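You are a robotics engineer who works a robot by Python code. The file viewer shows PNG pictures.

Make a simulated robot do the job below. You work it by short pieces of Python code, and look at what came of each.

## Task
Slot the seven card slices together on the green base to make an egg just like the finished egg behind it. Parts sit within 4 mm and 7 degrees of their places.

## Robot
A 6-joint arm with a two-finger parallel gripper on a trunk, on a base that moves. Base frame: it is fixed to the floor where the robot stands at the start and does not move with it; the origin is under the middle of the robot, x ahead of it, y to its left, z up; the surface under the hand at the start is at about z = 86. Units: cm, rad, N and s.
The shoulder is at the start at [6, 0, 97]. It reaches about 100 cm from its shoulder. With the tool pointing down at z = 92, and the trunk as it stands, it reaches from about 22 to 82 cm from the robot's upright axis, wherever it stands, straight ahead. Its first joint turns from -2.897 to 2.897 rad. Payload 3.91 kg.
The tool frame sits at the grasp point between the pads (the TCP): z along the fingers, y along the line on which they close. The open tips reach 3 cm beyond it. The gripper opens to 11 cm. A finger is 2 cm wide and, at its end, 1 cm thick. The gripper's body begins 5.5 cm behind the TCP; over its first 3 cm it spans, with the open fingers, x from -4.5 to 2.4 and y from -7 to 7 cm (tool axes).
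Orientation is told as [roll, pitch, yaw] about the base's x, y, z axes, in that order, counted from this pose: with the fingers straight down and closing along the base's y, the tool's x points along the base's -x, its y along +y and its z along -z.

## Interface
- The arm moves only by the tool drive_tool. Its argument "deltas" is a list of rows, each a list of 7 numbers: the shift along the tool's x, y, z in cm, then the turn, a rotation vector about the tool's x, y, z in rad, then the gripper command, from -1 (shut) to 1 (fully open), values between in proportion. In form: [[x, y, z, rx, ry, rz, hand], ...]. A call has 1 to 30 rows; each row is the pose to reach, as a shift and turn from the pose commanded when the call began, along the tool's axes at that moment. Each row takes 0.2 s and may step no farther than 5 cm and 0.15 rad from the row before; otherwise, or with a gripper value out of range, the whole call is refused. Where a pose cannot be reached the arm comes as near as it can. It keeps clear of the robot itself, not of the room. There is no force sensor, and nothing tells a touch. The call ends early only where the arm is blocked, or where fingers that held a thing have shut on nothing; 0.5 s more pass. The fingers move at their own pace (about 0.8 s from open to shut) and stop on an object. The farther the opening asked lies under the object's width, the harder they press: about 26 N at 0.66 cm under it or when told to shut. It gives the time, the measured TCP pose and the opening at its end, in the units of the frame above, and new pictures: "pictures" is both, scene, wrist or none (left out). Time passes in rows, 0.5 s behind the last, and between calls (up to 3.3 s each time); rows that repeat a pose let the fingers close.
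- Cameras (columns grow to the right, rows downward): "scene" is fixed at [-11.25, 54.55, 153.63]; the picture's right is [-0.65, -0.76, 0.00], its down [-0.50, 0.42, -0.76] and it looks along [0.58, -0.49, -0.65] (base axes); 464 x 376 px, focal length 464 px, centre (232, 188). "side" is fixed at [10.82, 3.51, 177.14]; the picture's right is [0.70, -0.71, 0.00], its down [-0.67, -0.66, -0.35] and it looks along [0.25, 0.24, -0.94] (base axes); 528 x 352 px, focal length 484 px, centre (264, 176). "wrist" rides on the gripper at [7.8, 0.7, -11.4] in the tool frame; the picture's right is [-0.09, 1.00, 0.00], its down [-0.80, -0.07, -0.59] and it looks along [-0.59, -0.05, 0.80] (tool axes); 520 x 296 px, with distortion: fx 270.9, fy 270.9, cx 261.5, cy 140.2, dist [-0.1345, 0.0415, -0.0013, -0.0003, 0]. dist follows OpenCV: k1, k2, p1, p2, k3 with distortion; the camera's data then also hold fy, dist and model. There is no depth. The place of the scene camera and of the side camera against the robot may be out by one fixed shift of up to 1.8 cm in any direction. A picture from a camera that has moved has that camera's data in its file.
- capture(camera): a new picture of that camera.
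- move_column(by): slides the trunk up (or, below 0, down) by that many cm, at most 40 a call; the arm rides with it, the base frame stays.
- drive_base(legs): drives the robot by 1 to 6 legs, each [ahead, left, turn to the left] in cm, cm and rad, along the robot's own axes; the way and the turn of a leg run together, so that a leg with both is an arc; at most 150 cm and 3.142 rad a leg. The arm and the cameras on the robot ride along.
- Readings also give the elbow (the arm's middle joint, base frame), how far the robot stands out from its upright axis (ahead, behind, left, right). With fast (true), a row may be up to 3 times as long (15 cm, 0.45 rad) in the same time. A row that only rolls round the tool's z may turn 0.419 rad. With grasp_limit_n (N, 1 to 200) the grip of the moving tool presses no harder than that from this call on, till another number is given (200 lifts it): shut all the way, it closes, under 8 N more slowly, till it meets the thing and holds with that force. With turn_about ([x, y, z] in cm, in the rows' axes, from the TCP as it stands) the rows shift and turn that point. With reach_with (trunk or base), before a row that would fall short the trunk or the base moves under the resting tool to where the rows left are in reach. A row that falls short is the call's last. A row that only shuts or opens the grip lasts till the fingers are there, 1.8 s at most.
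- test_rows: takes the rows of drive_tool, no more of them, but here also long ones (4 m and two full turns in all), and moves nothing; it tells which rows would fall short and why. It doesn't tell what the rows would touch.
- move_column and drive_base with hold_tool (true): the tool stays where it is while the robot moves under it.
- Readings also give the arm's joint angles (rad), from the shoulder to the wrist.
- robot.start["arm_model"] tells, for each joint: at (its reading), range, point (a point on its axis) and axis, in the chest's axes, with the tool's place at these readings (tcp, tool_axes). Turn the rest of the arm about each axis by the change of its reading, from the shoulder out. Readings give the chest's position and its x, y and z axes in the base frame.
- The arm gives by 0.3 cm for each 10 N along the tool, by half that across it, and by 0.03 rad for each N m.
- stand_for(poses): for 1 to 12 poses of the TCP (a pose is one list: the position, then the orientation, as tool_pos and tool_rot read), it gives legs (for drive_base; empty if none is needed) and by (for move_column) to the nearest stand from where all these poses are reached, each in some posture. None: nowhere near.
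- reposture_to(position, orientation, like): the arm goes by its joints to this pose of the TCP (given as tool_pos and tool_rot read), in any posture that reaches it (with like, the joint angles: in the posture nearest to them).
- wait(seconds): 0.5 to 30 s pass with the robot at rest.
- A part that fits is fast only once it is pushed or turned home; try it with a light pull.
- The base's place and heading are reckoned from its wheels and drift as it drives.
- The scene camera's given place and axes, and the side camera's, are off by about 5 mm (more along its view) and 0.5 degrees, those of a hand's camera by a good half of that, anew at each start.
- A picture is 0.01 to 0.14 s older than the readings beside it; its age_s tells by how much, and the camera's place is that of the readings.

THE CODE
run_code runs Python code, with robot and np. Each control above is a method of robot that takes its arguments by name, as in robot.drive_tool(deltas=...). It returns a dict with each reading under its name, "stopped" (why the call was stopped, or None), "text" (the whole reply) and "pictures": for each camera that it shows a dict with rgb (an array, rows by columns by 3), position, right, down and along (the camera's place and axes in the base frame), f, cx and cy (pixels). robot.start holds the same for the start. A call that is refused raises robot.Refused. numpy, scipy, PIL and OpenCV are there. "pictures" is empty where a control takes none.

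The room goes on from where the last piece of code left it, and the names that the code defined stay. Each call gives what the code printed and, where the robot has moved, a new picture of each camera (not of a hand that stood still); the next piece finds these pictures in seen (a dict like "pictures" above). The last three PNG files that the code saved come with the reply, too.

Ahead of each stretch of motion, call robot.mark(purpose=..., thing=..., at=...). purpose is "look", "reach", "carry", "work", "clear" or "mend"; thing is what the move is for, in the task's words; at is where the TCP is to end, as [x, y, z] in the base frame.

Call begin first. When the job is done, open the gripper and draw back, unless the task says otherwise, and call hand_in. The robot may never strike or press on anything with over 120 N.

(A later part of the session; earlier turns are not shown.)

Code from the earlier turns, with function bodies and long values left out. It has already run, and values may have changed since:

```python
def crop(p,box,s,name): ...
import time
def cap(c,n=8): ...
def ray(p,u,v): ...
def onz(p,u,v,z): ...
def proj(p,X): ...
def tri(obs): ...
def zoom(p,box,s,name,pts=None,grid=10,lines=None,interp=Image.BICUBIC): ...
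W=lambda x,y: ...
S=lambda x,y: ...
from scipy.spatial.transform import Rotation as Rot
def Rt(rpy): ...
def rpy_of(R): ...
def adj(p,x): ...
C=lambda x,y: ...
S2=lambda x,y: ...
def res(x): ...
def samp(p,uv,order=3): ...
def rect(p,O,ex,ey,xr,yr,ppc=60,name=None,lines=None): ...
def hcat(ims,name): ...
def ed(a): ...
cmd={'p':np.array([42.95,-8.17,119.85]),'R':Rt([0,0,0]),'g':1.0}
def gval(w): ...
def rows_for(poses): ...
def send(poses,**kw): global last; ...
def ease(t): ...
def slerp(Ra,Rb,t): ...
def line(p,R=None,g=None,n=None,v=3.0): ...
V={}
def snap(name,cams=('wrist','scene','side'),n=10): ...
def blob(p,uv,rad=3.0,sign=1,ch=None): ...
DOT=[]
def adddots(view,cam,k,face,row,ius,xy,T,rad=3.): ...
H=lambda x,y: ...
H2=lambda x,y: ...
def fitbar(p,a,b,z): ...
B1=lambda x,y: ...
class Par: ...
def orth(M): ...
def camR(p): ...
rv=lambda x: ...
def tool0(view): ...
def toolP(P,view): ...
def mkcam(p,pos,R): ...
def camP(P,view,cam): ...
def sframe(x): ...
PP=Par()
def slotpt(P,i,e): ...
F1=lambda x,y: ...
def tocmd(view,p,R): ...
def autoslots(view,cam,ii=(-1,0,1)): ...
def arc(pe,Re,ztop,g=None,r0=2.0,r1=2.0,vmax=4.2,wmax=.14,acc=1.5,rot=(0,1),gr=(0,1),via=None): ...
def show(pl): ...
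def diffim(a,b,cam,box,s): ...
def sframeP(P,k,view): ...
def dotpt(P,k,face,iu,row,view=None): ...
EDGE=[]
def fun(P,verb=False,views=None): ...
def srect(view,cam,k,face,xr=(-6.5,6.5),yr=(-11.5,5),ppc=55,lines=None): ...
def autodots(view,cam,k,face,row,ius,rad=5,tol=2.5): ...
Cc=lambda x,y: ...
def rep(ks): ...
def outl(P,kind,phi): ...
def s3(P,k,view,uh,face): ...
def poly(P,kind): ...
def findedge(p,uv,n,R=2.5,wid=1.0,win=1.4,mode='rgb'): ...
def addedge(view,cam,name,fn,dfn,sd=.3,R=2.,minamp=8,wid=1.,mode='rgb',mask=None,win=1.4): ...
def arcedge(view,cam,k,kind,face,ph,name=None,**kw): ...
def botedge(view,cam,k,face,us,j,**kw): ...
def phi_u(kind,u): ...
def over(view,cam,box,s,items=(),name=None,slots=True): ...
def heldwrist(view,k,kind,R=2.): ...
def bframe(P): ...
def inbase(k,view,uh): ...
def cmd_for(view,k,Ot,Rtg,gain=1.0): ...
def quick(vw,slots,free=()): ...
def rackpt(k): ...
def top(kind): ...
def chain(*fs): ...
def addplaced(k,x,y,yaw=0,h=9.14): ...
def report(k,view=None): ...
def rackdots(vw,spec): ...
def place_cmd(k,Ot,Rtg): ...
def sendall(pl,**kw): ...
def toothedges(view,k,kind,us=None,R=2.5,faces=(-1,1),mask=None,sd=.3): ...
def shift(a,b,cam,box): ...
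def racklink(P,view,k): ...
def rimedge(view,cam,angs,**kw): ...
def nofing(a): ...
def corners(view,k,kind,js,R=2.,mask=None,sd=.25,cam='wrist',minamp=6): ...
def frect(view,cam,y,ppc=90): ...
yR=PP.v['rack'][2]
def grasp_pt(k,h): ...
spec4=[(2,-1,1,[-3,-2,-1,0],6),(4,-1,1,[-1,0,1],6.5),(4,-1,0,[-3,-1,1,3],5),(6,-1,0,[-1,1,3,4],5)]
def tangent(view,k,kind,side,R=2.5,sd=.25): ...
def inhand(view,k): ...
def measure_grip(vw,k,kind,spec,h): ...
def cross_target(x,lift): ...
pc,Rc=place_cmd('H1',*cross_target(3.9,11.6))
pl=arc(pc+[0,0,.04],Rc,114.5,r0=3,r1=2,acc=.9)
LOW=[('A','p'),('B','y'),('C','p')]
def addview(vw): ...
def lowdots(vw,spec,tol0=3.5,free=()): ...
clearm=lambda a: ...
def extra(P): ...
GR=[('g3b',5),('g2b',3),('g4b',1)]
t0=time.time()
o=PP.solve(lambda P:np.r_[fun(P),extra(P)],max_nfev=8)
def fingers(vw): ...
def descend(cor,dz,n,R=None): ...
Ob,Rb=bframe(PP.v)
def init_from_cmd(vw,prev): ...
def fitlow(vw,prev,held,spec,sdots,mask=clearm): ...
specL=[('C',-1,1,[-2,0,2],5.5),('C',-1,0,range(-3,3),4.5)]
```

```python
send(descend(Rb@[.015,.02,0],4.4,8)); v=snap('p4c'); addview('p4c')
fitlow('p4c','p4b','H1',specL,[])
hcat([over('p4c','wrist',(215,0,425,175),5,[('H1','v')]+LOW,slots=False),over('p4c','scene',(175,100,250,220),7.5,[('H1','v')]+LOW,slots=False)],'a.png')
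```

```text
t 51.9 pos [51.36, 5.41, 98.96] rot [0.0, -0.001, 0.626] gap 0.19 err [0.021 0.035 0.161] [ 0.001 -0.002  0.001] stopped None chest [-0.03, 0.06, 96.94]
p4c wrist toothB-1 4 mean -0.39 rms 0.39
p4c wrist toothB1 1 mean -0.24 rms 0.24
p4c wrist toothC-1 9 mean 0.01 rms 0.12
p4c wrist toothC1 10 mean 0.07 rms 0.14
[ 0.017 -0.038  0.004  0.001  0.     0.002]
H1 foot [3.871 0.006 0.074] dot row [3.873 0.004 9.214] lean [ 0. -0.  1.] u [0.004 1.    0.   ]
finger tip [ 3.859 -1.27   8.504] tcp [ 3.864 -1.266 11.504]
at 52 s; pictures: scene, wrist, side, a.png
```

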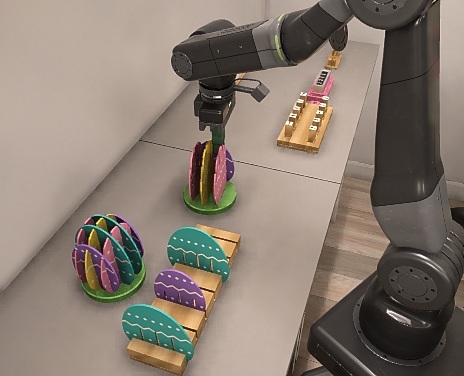

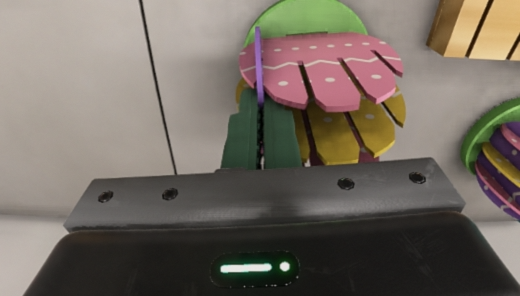

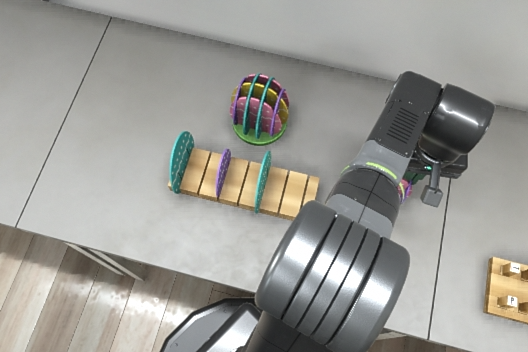

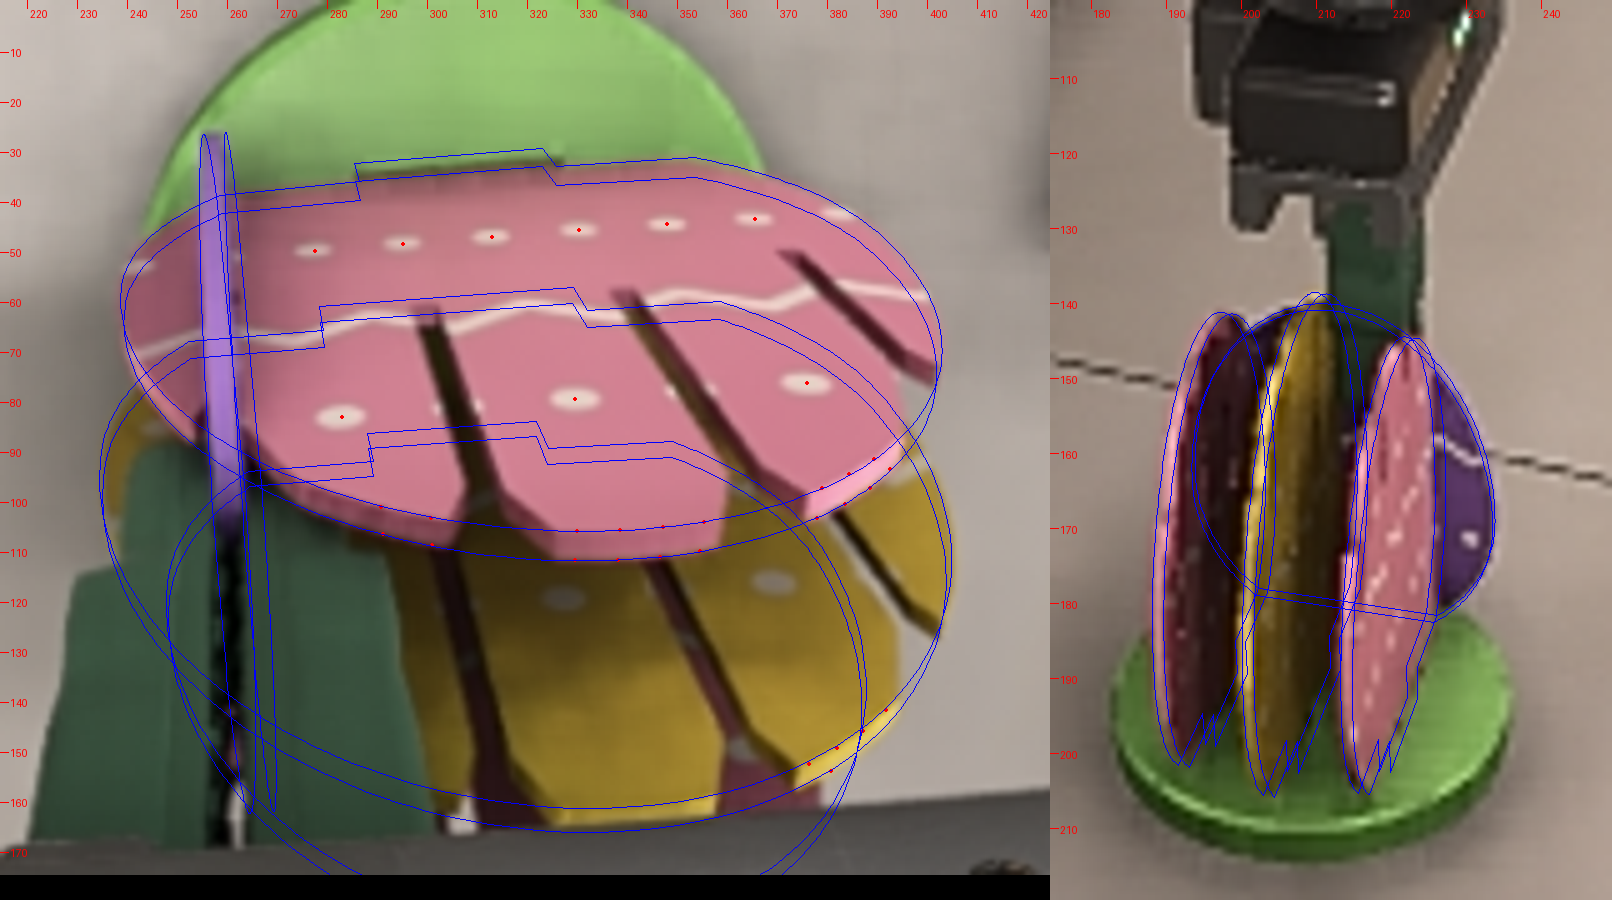

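```python
def leave_to(k,h,name_from,name_to,off=(.01,-.07,.04)):
    pg=grasp_pt(k,h); print(pg)
    robot.mark(purpose='clear',thing=name_from,at=[float(x) for x in [*cmd['p'][:2],105.5]])
    p1=cmd['p']+[0,0,.12]
    send([(p1,cmd['R'],-1),(p1,cmd['R'],gval(1.1))])
    assert last['finger_gap']>.8
    for zt in np.arange(108,111,.25):
        pl=arc(pg+off,Rt([0.001,-.002,yR]),zt,g=gval(2.4),r0=2,r1=2.5,acc=1.0,gr=(.1,1))
        if max(q[0][2] for q in pl if np.linalg.norm((q[0]-p1)[:2])<.02)>105.2: break
    print(zt,len(pl)); show(pl[:5])
    robot.mark(purpose='reach',thing=name_to,at=[float(x) for x in pg])
    sendall(pl)
leave_to(2,4.2,'purple card slice','teal card slice')
v=snap('g5'); addview('g5')
spec5=[(4,-1,1,[-1,0,1],6),(4,-1,0,[-3,-1,1],4),(6,-1,1,[-1,0,1,2,3],6.5)]
rackdots('g5',spec5); fun(PP.v,True,['g5']); inhand('g5',2)
addplaced('D',3.88,0.01,np.pi/2,9.22)
over('g5','wrist',(0,0,520,230),3.4,[(2,'t')],'a.png')
over('g5','side',(340,135,425,220),11,LOW+[('D','v')],'b.png',slots=False)
```

```text
[ 32.558  24.139 100.072]
t 52.8 pos [51.36, 5.37, 98.94] rot [0.0, 0.001, 0.626] gap 1.08 err [ 0.021 -0.005  0.021] [-0.    -0.     0.001] stopped None chest [0.0, 0.07, 96.92]
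109.25 16
[51.339  5.375 99.564] 0.625 1.1
[ 51.339   5.375 101.074] 0.625 1.1
[ 51.339   5.375 103.466] 0.625 1.1
[ 51.339   5.375 106.739] 0.625 1.1
[ 49.501   7.206 109.015] 0.615 1.1
t 56.6 pos [32.69, 24.09, 100.29] rot [0.003, 0.0, 0.525] gap 2.17 err [0.122 0.021 0.178] [0.001 0.003 0.002] stopped None chest [0.01, 0.08, 96.99]
g5 wrist 4 dots [[0.03, -0.1], [0.02, 0.05], [0.07, 0.07], [0.0, 0.25], [-0.08, -0.58], [0.02, -0.01]]
in hand [[  1.324   0.227  -4.302]
 [  1.361  -0.045 -12.297]]
at 57 s; pictures: scene, wrist, side, a.png, b.png
```

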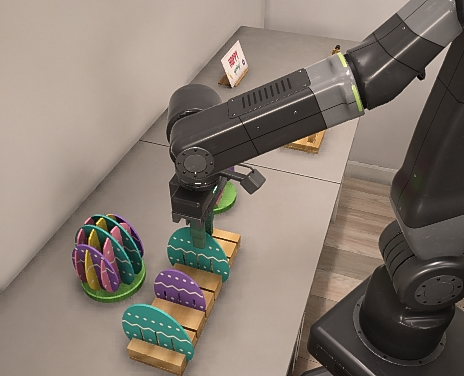

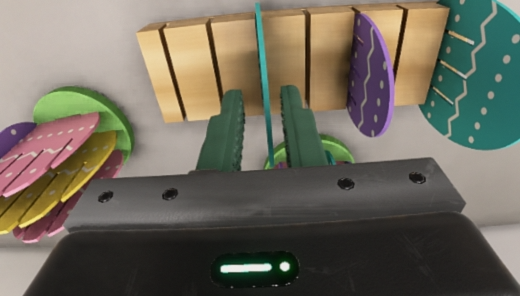

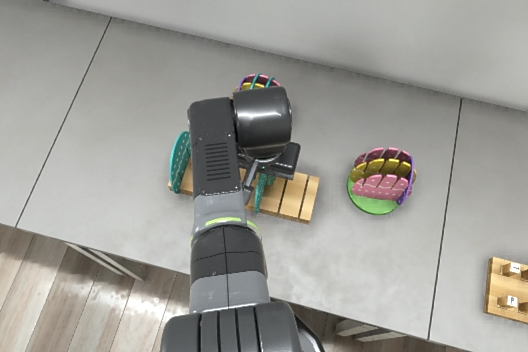

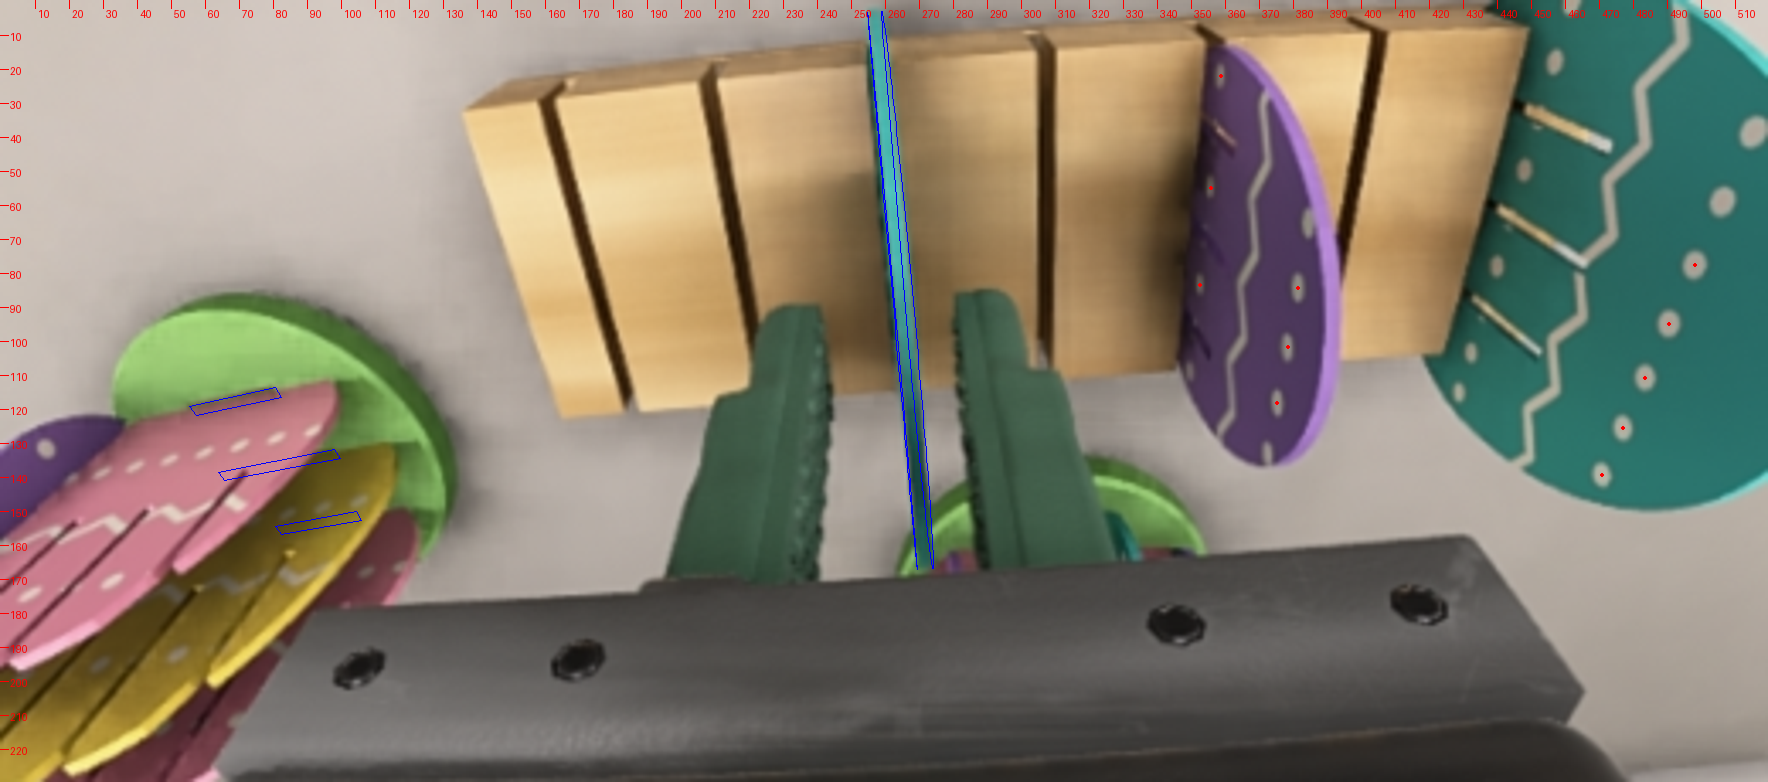

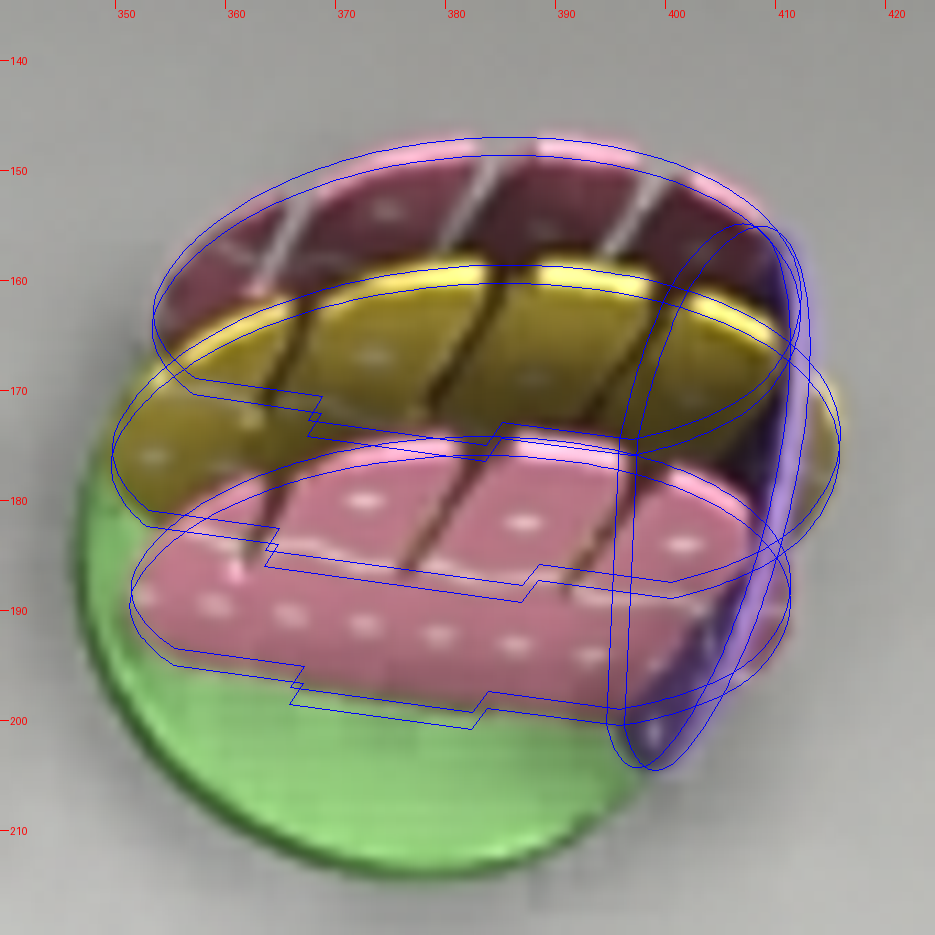

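```python
send([(cmd['p'],cmd['R'],-1)]); v=snap('g5b'); addview('g5b')
spec5=[(4,-1,1,[-1,0,1],6),(4,-1,0,[-3,1],4),(6,-1,1,[-2,-1,0,1,2,3],6.5),(6,-1,0,[-3,-1,1,3,4],5)]
measure_grip('g5b',2,'t',spec5,4.3)
autodots('g5b','scene','H2',1,1,[-3,2,3],3,2); autodots('g5b','scene','H2',1,0,[-4,-3,-1,1,3,4],3,2)
PP.solve(lambda P:np.r_[fun(P,views=['g5b']),racklink(P,'g5b',2)],free=['Tg5b','SH2']); rep(['SH2']); GR.append(('g5b',2))
assert .1<last['finger_gap']<.4 and abs(PP.v['SH2'][0]-1.3)<.08
pc,Rc=place_cmd('H2',*cross_target(1.3,13.5)); print(pc,rpy_of(Rc))
pl=arc(pc+[0,0.03,.04],Rc,117,r0=3,r1=1.5,acc=.9); print(len(pl))
robot.mark(purpose='carry',thing='teal card slice',at=[float(x) for x in pc-[0,0,13.5]])
sendall(pl); v=snap('p5'); addview('p5')
def fithover(vw,held,kind,spec,sdots):
    p0,_=tool0(vw); PP.v['T'+vw][:3]=(V[vw]['cp']-[0,.03,.04]-p0)*.7
    for row,ius in sdots: autodots(vw,'scene',held,1,row,ius,3,2)
    lowdots(vw,spec)
    for k,kd in LOW: toothedges(vw,k,kd,R=1.5,mask=clearm)
    heldwrist(vw,held,kind); EDGE[:]=[E for E in EDGE if not(E['view']==vw and E['name']=='topR')]
    gv,k=GR[-1]
    PP.solve(lambda P:np.r_[fun(P,views=[vw,gv]),racklink(P,gv,k)],free=['T'+vw,'T'+gv,'S'+held]); fun(PP.v,True,[vw]); rep(['S'+held,'T'+vw]); print(racklink(PP.v,gv,k)); report(held,vw); fingers(vw)
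fithover('p5','H2','t',[('C',-1,1,[-2,0,2],4.5),('C',-1,0,[-3,-2,-1,0,2,3],3.5)],[(1,[-3,1,2,3]),(0,[-4,-3,-1,1,3,4])])
hcat([over('p5','wrist',(195,0,345,130),6,[('H2','t')]+LOW,slots=False),over('p5','scene',(170,60,250,220),6.5,[('H2','t')]+LOW,slots=False)],'a.png')
```

```text
t 57.4 pos [32.46, 23.92, 100.13] rot [0.003, 0.0, 0.525] gap 0.18 err [-0.108 -0.149  0.018] [0.001 0.003 0.002] stopped None chest [0.01, 0.08, 96.99]
g5b wrist topL 10 mean 0.06 rms 0.28
g5b wrist topR 4 mean -0.21 rms 0.37
SH2 [1.3158, 0.0015, -4.3234, 0.0034, -0.001, -0.0011] +- [0.041 0.008 0.026 0.002 0.002 0.003]
[-0.033 -0.334 -0.137]
SH2 [1.3249, -0.005, -4.3072, 0.002, -0.0027, -0.0001] +- [0.018 0.007 0.026 0.002 0.002 0.002]
[ 49.743   7.42  114.479] [0.003 0.    0.628]
16
t 61.2 pos [49.8, 7.45, 114.62] rot [0.003, 0.0, 0.629] gap 0.18 err [0.057 0.    0.101] [0.    0.    0.001] stopped None chest [0.11, -0.02, 97.05]
skip p5 wrist C 2 0 [249.222  12.577] None
skip p5 wrist C 3 0 [238.674  13.678] None
skip p5 wrist C 2 0 [249.289  12.829] None
skip p5 wrist C 3 0 [238.752  13.928] None
p5 wrist toothA-1 8 mean 0.37 rms 0.38
p5 wrist toothA1 5 mean 0.24 rms 0.26
p5 wrist toothB-1 9 mean -0.21 rms 0.36
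p5 wrist toothB1 9 mean -0.14 rms 0.18
p5 wrist toothC-1 9 mean -0.11 rms 0.44
p5 wrist toothC1 9 mean -0.10 rms 0.12
p5 wrist topL 10 mean 0.01 rms 0.22
SH2 [1.3376, -0.0067, -4.3362, 0.0021, -0.0026, -0.0011] +- [0.015 0.007 0.022 0.001 0.001 0.002]
Tp5 [-0.0498, -0.0313, 0.0055, 0.0, -0.0013, 0.001] +- [0.025 0.023 0.023 0.001 0.001 0.001]
[ 0.659 -0.145 -0.193]
H2 foot [ 1.261 -0.048 13.637] dot row [ 1.267 -0.036 22.777] lean [0.001 0.001 1.   ] u [ 0.004  1.    -0.001]
finger tip [ 1.256 -1.37  24.117] tcp [ 1.265 -1.363 27.117]
at 61 s; pictures: scene, wrist, side, a.png
```

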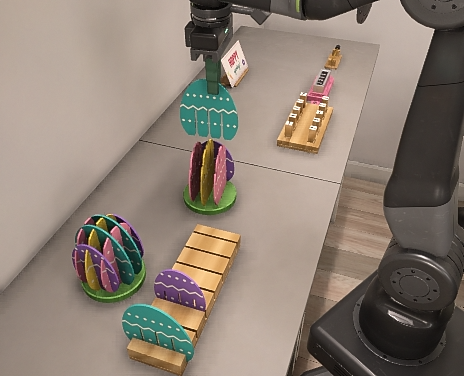

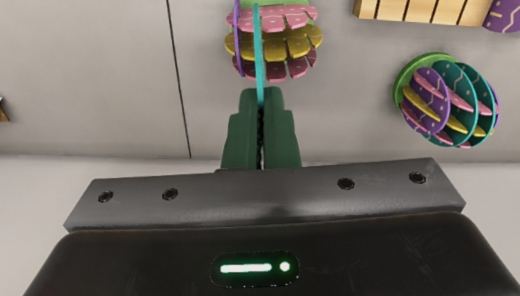

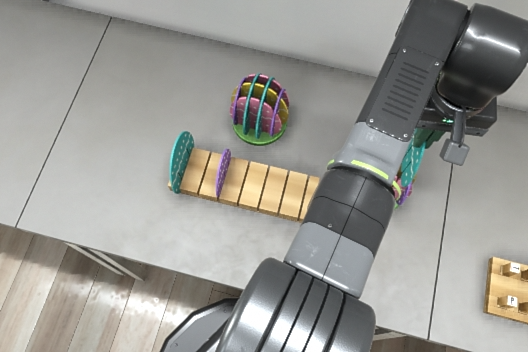

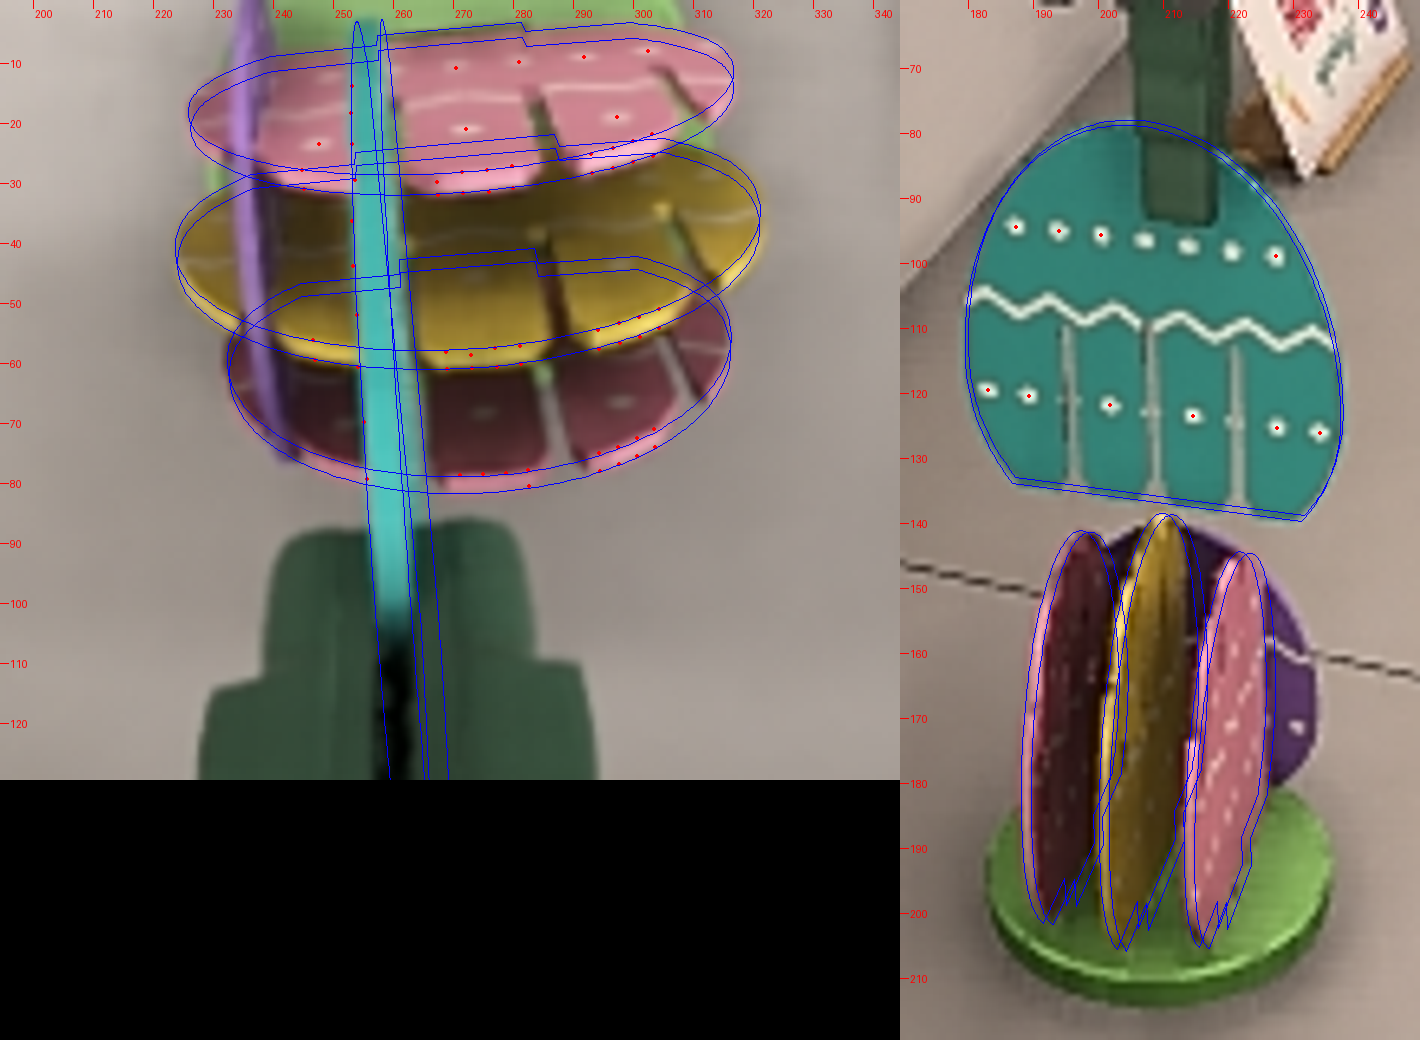

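```python
def finger_y(vw):
    p,R=toolP(PP.v,vw); Ob,Rb=bframe(PP.v); return ((p+R@[0,0,3]-Ob)@Rb)[1]
def slide_in(hv,held,x,stop,spec,sdots,name,mask=clearm):
    Ob,Rb=bframe(PP.v); tg=np.array([x-.015,.015,0])
    q=inbase(held,hv,[[0,-6.],[0,0]]); cor=(tg-q[0])*[1,1,0]; print('cor',cor); assert np.abs(cor).max()<.2
    robot.mark(purpose='work',thing=name,at=[float(a) for a in cmd['p']+Rb@cor-[0,0,q[1,2]-9.22]])
    dz=q[1,2]-9.22-stop
    send(descend(Rb@cor,dz,int(round(5+dz*.85)))); vw=hv+'b'; snap(vw); addview(vw)
    fitlow(vw,hv,held,spec,sdots,mask)
    q=inbase(held,vw,[[0,-6.],[0,0]]); cor=(tg-q[0])*[.6,.6,0]; print('cor',cor)
    ok=last['stopped'] is None and abs(q[1,2]-9.22-stop)<.15 and np.abs(cor).max()<.06 and abs(finger_y(vw)+cor[1]+1.285)<.08
    if not ok: print('NOT going on'); return vw
    send(descend(Rb@cor,q[1,2]-9.22+.18,7)); vw2=hv+'c'; snap(vw2); addview(vw2)
    fitlow(vw2,vw,held,spec,[],mask); return vw2
vw=slide_in('p5','H2',1.3,3.2,[('C',-1,1,[-2,0,2],6),('C',-1,0,[-3,-2,-1,0],4.5)],[(1,[-3,1,2,3])],'teal card slice')
hcat([over(vw,'wrist',(170,0,380,175),5,[('H2','t')]+LOW,slots=False),over(vw,'scene',(170,100,250,220),7.5,[('H2','t')],slots=False)],'a.png')
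```

```text
cor [ 0.022  0.059 -0.   ]
t 64.4 pos [49.92, 7.54, 104.14] rot [0.003, 0.0, 0.629] gap 0.18 err [ 0.117  0.073 -0.022] [0.    0.    0.001] stopped None chest [0.11, -0.02, 97.05]
skip p5b wrist C -2 1 [313.847  49.992] [-0.057  0.958]
skip p5b wrist C 0 1 [277.434  52.915] [0.144 0.794]
p5b scene H2 dots [[0.3, -0.06], [0.29, 0.04], [0.38, -0.01], [0.37, 0.07]]
p5b wrist C dots [[-0.2, -1.37], [-0.0, -0.23], [-0.02, 0.01], [0.03, 0.01], [-0.1, 0.13]]
p5b wrist toothA-1 4 mean -1.59 rms 1.60
p5b wrist toothA1 4 mean 1.31 rms 1.31
p5b wrist toothB1 4 mean 0.50 rms 0.50
p5b wrist toothC-1 2 mean -1.84 rms 1.84
[-0.065 -0.05   0.065 -0.002  0.001  0.   ]
H2 foot [1.232 0.049 3.271] dot row [ 1.238  0.075 12.411] lean [0.001 0.003 1.   ] u [ 0.004  1.    -0.003]
finger tip [ 1.227 -1.257 13.753] tcp [ 1.237 -1.245 16.753]
cor [ 0.03  -0.026 -0.   ]
t 66.1 pos [49.62, 7.25, 100.94] rot [0.002, -0.002, 0.629] gap 0.18 err [-0.181 -0.177  0.149] [ 0.001 -0.002  0.001] stopped None chest [0.09, -0.02, 97.06]
p5c wrist C dots [[0.04, 0.03], [-0.31, 0.09], [0.5, 0.06], [0.13, -0.21], [-0.06, -0.01], [-0.05, -0.02], [-0.2, -0.02]]
p5c wrist toothA-1 3 mean 1.01 rms 1.02
p5c wrist toothA1 1 mean 0.64 rms 0.64
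p5c wrist toothB-1 4 mean -0.27 rms 0.30
p5c wrist toothB1 4 mean -0.38 rms 0.39
p5c wrist toothC-1 6 mean 0.06 rms 0.21
p5c wrist toothC1 6 mean 0.05 rms 0.12
[ 0.006  0.013  0.048 -0.001 -0.     0.004]
H2 foot [ 1.269 -0.007  0.053] dot row [ 1.268 -0.016  9.193] lean [-0.    -0.001  1.   ] u [0.001 1.    0.001]
finger tip [ 1.26  -1.354 10.53 ] tcp [ 1.268 -1.354 13.53 ]
at 66 s; pictures: scene, wrist, side, a.png
```

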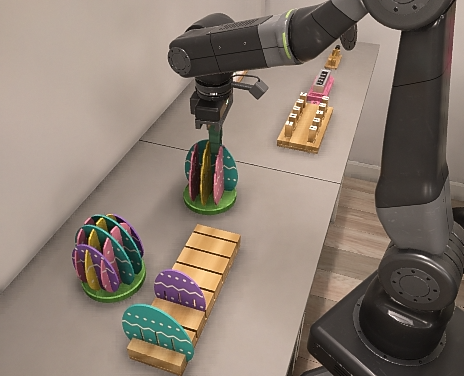

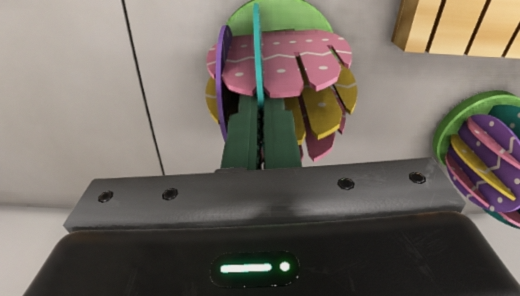

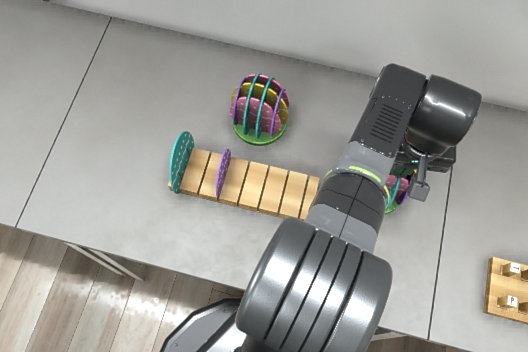

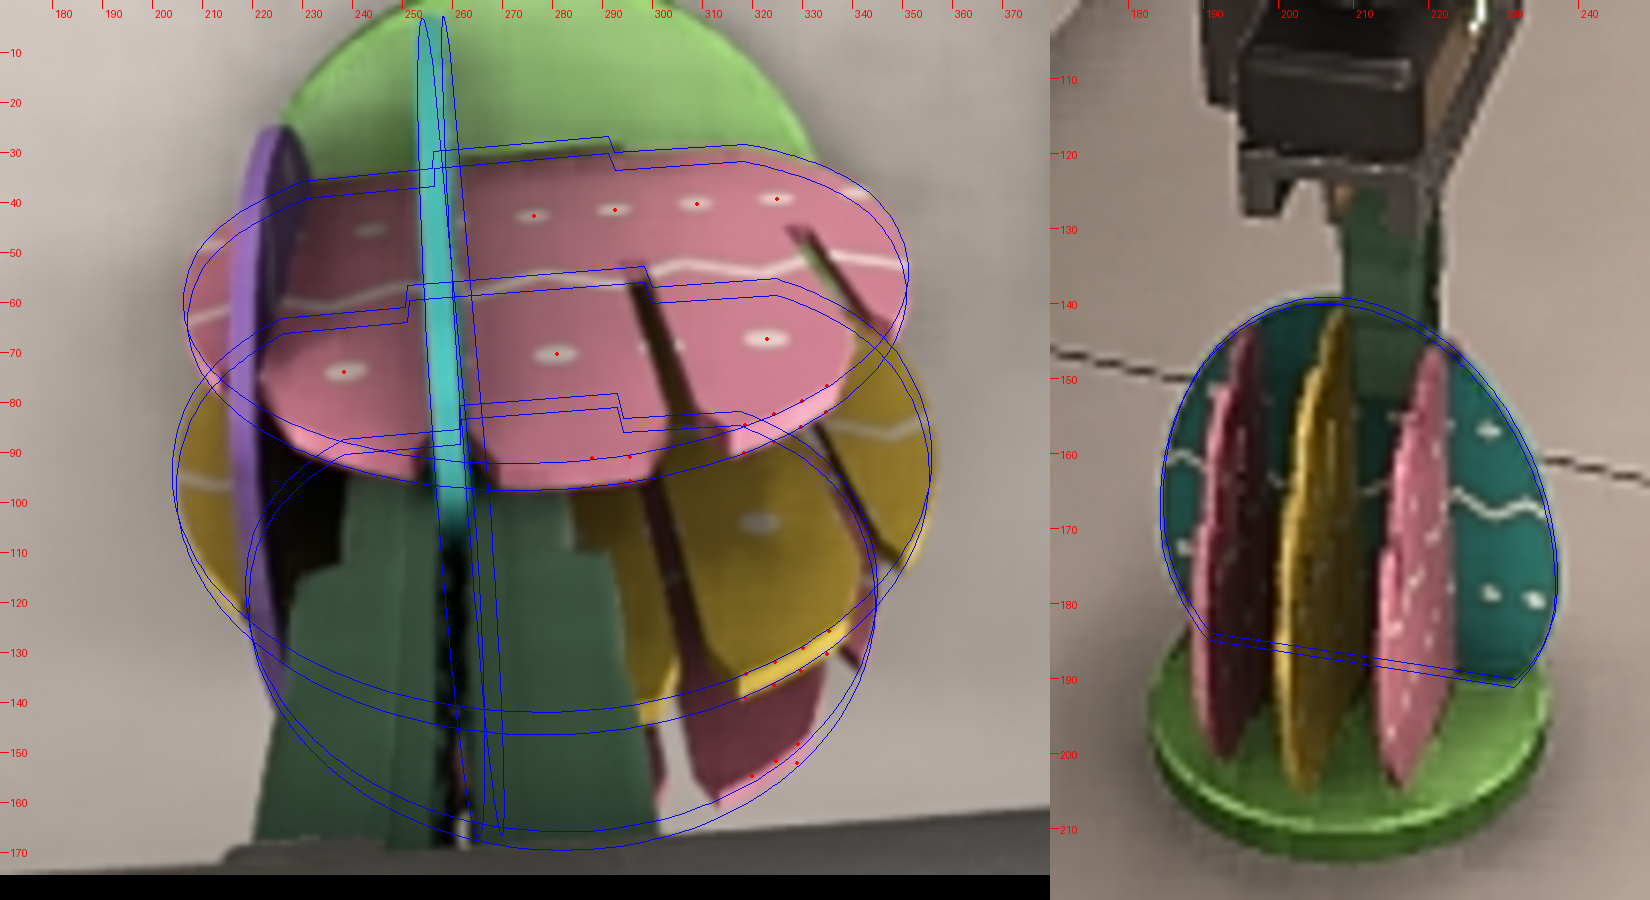

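```python
leave_to(4,2.2,'teal card slice','second purple card slice')
v=snap('g6'); addview('g6')
spec6=[(6,-1,1,[-3,-2,-1,0,1],7),(6,-1,0,[-4,-3,-1,1,3,4],5)]
rackdots('g6',spec6); fun(PP.v,True,['g6']); inhand('g6',4)
addplaced('E',1.28,0.0,np.pi/2,9.21)
over('g6','wrist',(0,0,520,230),3.4,[(4,'v')],'a.png',slots=False)
hcat([zoom(V['g6']['side'],(340,135,425,220),9,None),over('g6','side',(340,135,425,220),9,LOW+[('D','v'),('E','t')],slots=False)],'b.png')
```

```text
[28.565 31.028 98.08 ]
t 67.0 pos [49.85, 7.45, 100.86] rot [0.002, 0.0, 0.629] gap 1.11 err [ 0.049  0.023 -0.051] [-0.    -0.     0.001] stopped None chest [0.12, -0.02, 97.04]
108.0 16
[ 49.801   7.427 101.556] 0.628 1.1
[ 49.801   7.427 103.153] 0.628 1.1
[ 49.801   7.427 105.712] 0.628 1.1
[ 48.174   9.23  107.735] 0.62 1.1
[ 45.428  12.274 108.   ] 0.607 1.25
t 70.7 pos [28.56, 31.08, 98.13] rot [0.003, 0.0, 0.525] gap 2.39 err [-0.015  0.122  0.01 ] [0.001 0.003 0.002] stopped None chest [0.07, 0.13, 97.01]
skip g6 wrist 6 4 0 [354.813 133.278] None
skip g6 wrist 6 4 0 [355.757 133.717] None
in hand [[  1.371  -0.033  -2.182]
 [  1.389  -0.044 -10.182]]
at 71 s; pictures: scene, wrist, side, a.png, b.png
```

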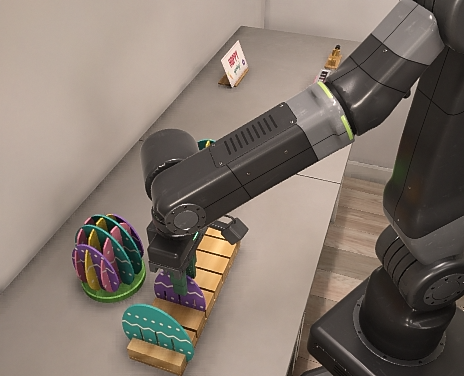

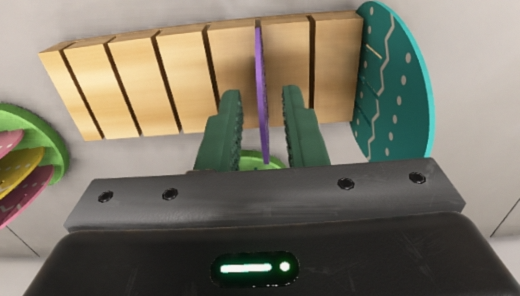

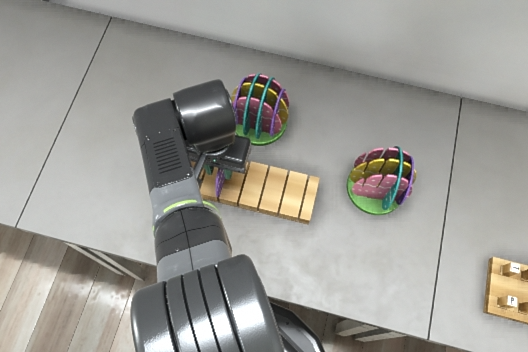

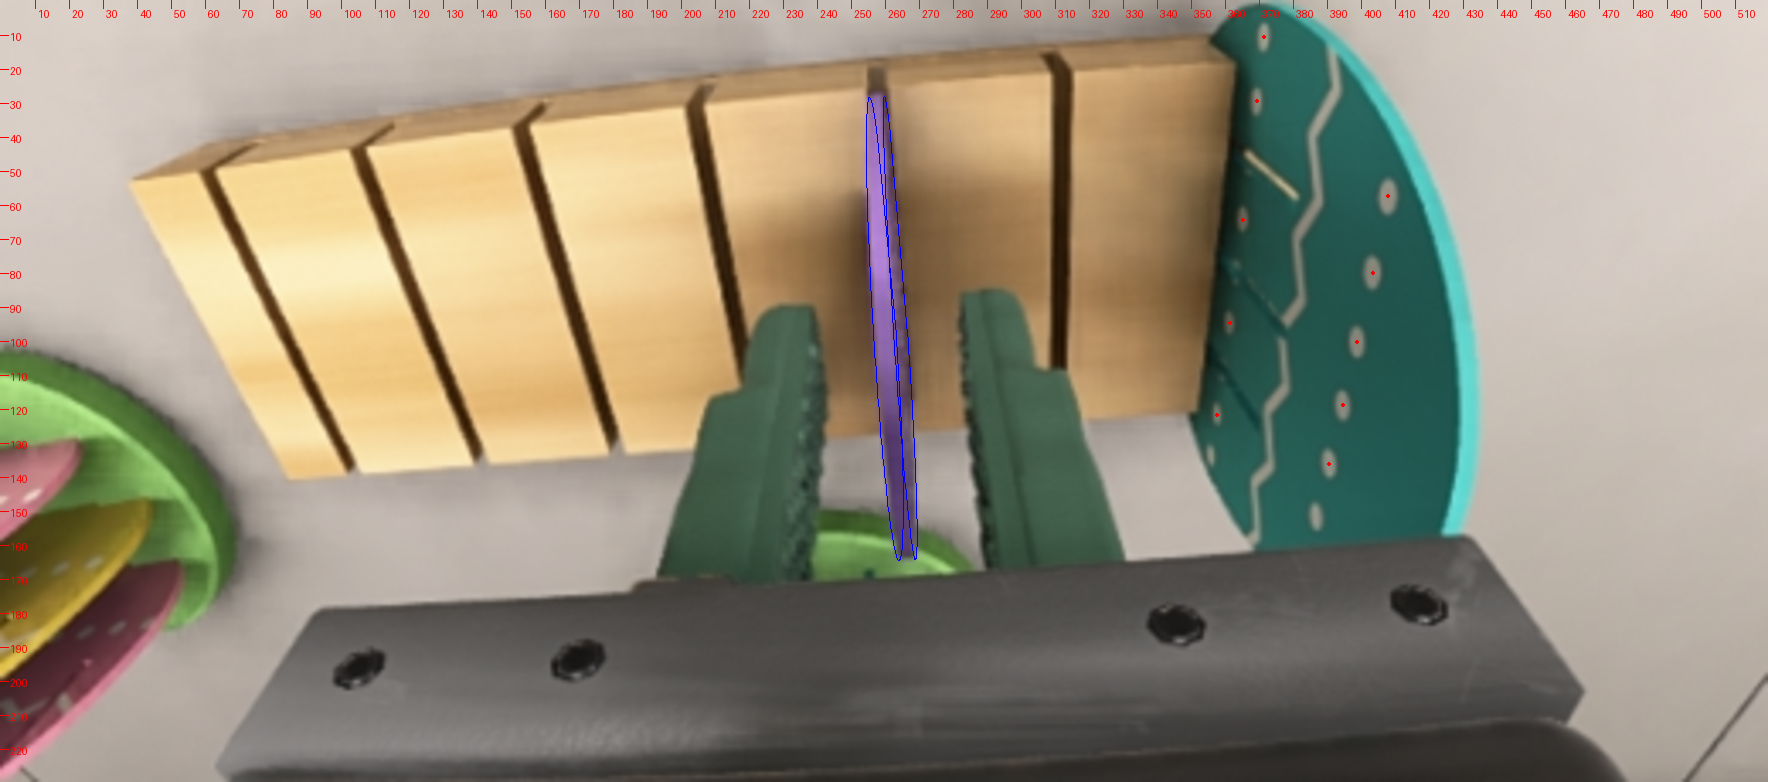

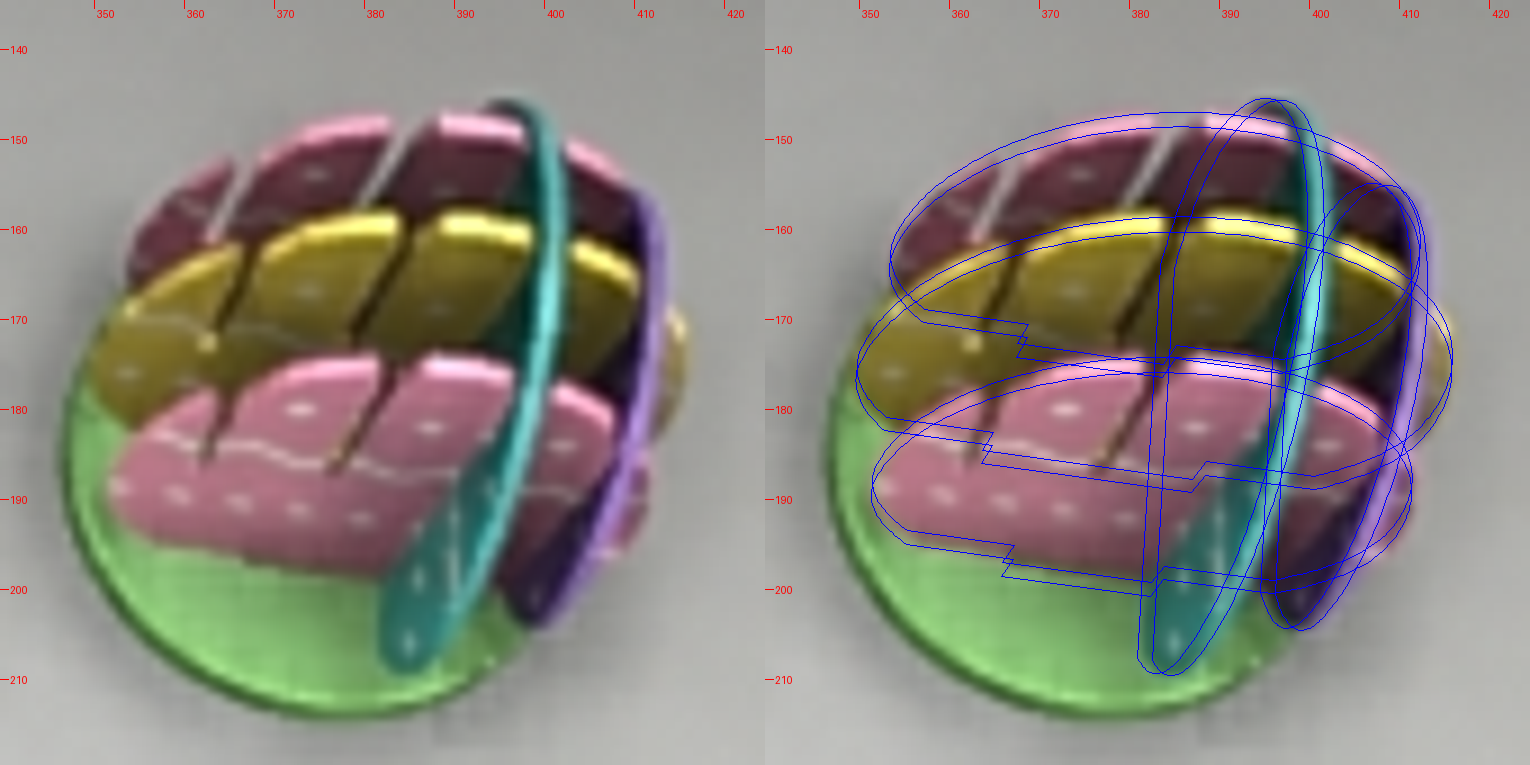

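```python
pc=cmd['p']+.06*ed(yR)-.02*ed(yR+np.pi/2)
send([(pc,cmd['R'],gval(1.4)),(pc,cmd['R'],-1)]); v=snap('g6b'); addview('g6b')
spec6=[(6,-1,1,[-3,-2,-1,0,1],7),(6,-1,0,[-4,-3,-1,1,3],5)]
measure_grip('g6b',4,'v',spec6,2.2)
autodots('g6b','scene','H4',1,0,[-3,-1,1,3],3,2)
PP.solve(lambda P:np.r_[fun(P,views=['g6b']),racklink(P,'g6b',4)],free=['Tg6b','SH4']); rep(['SH4']); GR.append(('g6b',4))
assert .1<last['finger_gap']<.4 and abs(PP.v['SH4'][0]-1.3)<.07
pc,Rc=place_cmd('H4',*cross_target(-3.9,11.8)); print(pc,rpy_of(Rc))
pl=arc(pc+[0,0.03,.04],Rc,113.5,r0=6,r1=2,acc=.9); print(len(pl))
robot.mark(purpose='carry',thing='second purple card slice',at=[float(x) for x in pc-[0,0,11.8]])
sendall(pl); v=snap('p6'); addview('p6')
fithover('p6','H4','v',[('C',-1,1,[-2,0],4.5),('C',-1,0,[-2,-1,0],3.5)],[(1,[1]),(0,[-3,-1,1,3])])
hcat([over('p6','wrist',(150,0,300,130),6,[('H4','v')]+LOW,slots=False),over('p6','scene',(160,70,250,220),6.5,[('H4','v')]+LOW,slots=False)],'a.png')
```

```text
t 72.1 pos [28.68, 30.92, 98.08] rot [0.003, -0.002, 0.525] gap 0.23 err [ 0.043 -0.051 -0.04 ] [0.002 0.001 0.002] stopped None chest [0.06, 0.13, 97.01]
g6b wrist topL 8 mean -0.01 rms 0.18
g6b wrist topR 3 mean 0.01 rms 0.20
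g6b wrist tanH4-1 1 mean -0.25 rms 0.25
SH4 [1.3217, 0.002, -2.1917, 0.002, 0.0004, -0.0009] +- [0.03  0.008 0.028 0.002 0.002 0.003]
[-0.098 -0.64  -0.265]
SH4 [1.3351, -0.0016, -2.1847, 0.001, -0.0007, -0.0016] +- [0.023 0.007 0.028 0.002 0.002 0.003]
[ 46.674  11.624 110.66 ] [0.001 0.002 0.629]
16
t 76.3 pos [46.81, 11.64, 110.85] rot [-0.003, 0.004, 0.625] gap 0.23 err [ 0.136 -0.014  0.15 ] [-0.004 -0.    -0.004] stopped None chest [0.12, 0.08, 97.01]
p6 wrist toothA-1 7 mean 0.45 rms 0.48
p6 wrist toothA1 6 mean 0.23 rms 0.36
p6 wrist toothB-1 10 mean -0.14 rms 0.49
p6 wrist toothB1 9 mean -0.23 rms 0.26
p6 wrist toothC-1 10 mean 0.06 rms 0.08
p6 wrist toothC1 10 mean -0.16 rms 0.17
p6 wrist topL 8 mean 0.07 rms 0.24
SH4 [1.3654, -0.0003, -2.2268, 0.0023, -0.0014, -0.0006] +- [0.018 0.007 0.023 0.002 0.002 0.002]
Tp6 [-0.1266, -0.0266, -0.0515, -0.0009, -0.0032, 0.0014] +- [0.025 0.02  0.024 0.001 0.001 0.002]
[-0.336  0.013 -0.284]
H4 foot [-3.877  0.023 11.921] dot row [-3.914  0.051 21.06 ] lean [-0.004  0.003  1.   ] u [ 0.006  1.    -0.003]
finger tip [-3.923 -1.317 20.292] tcp [-3.931 -1.306 23.292]
at 76 s; pictures: scene, wrist, side, a.png
```

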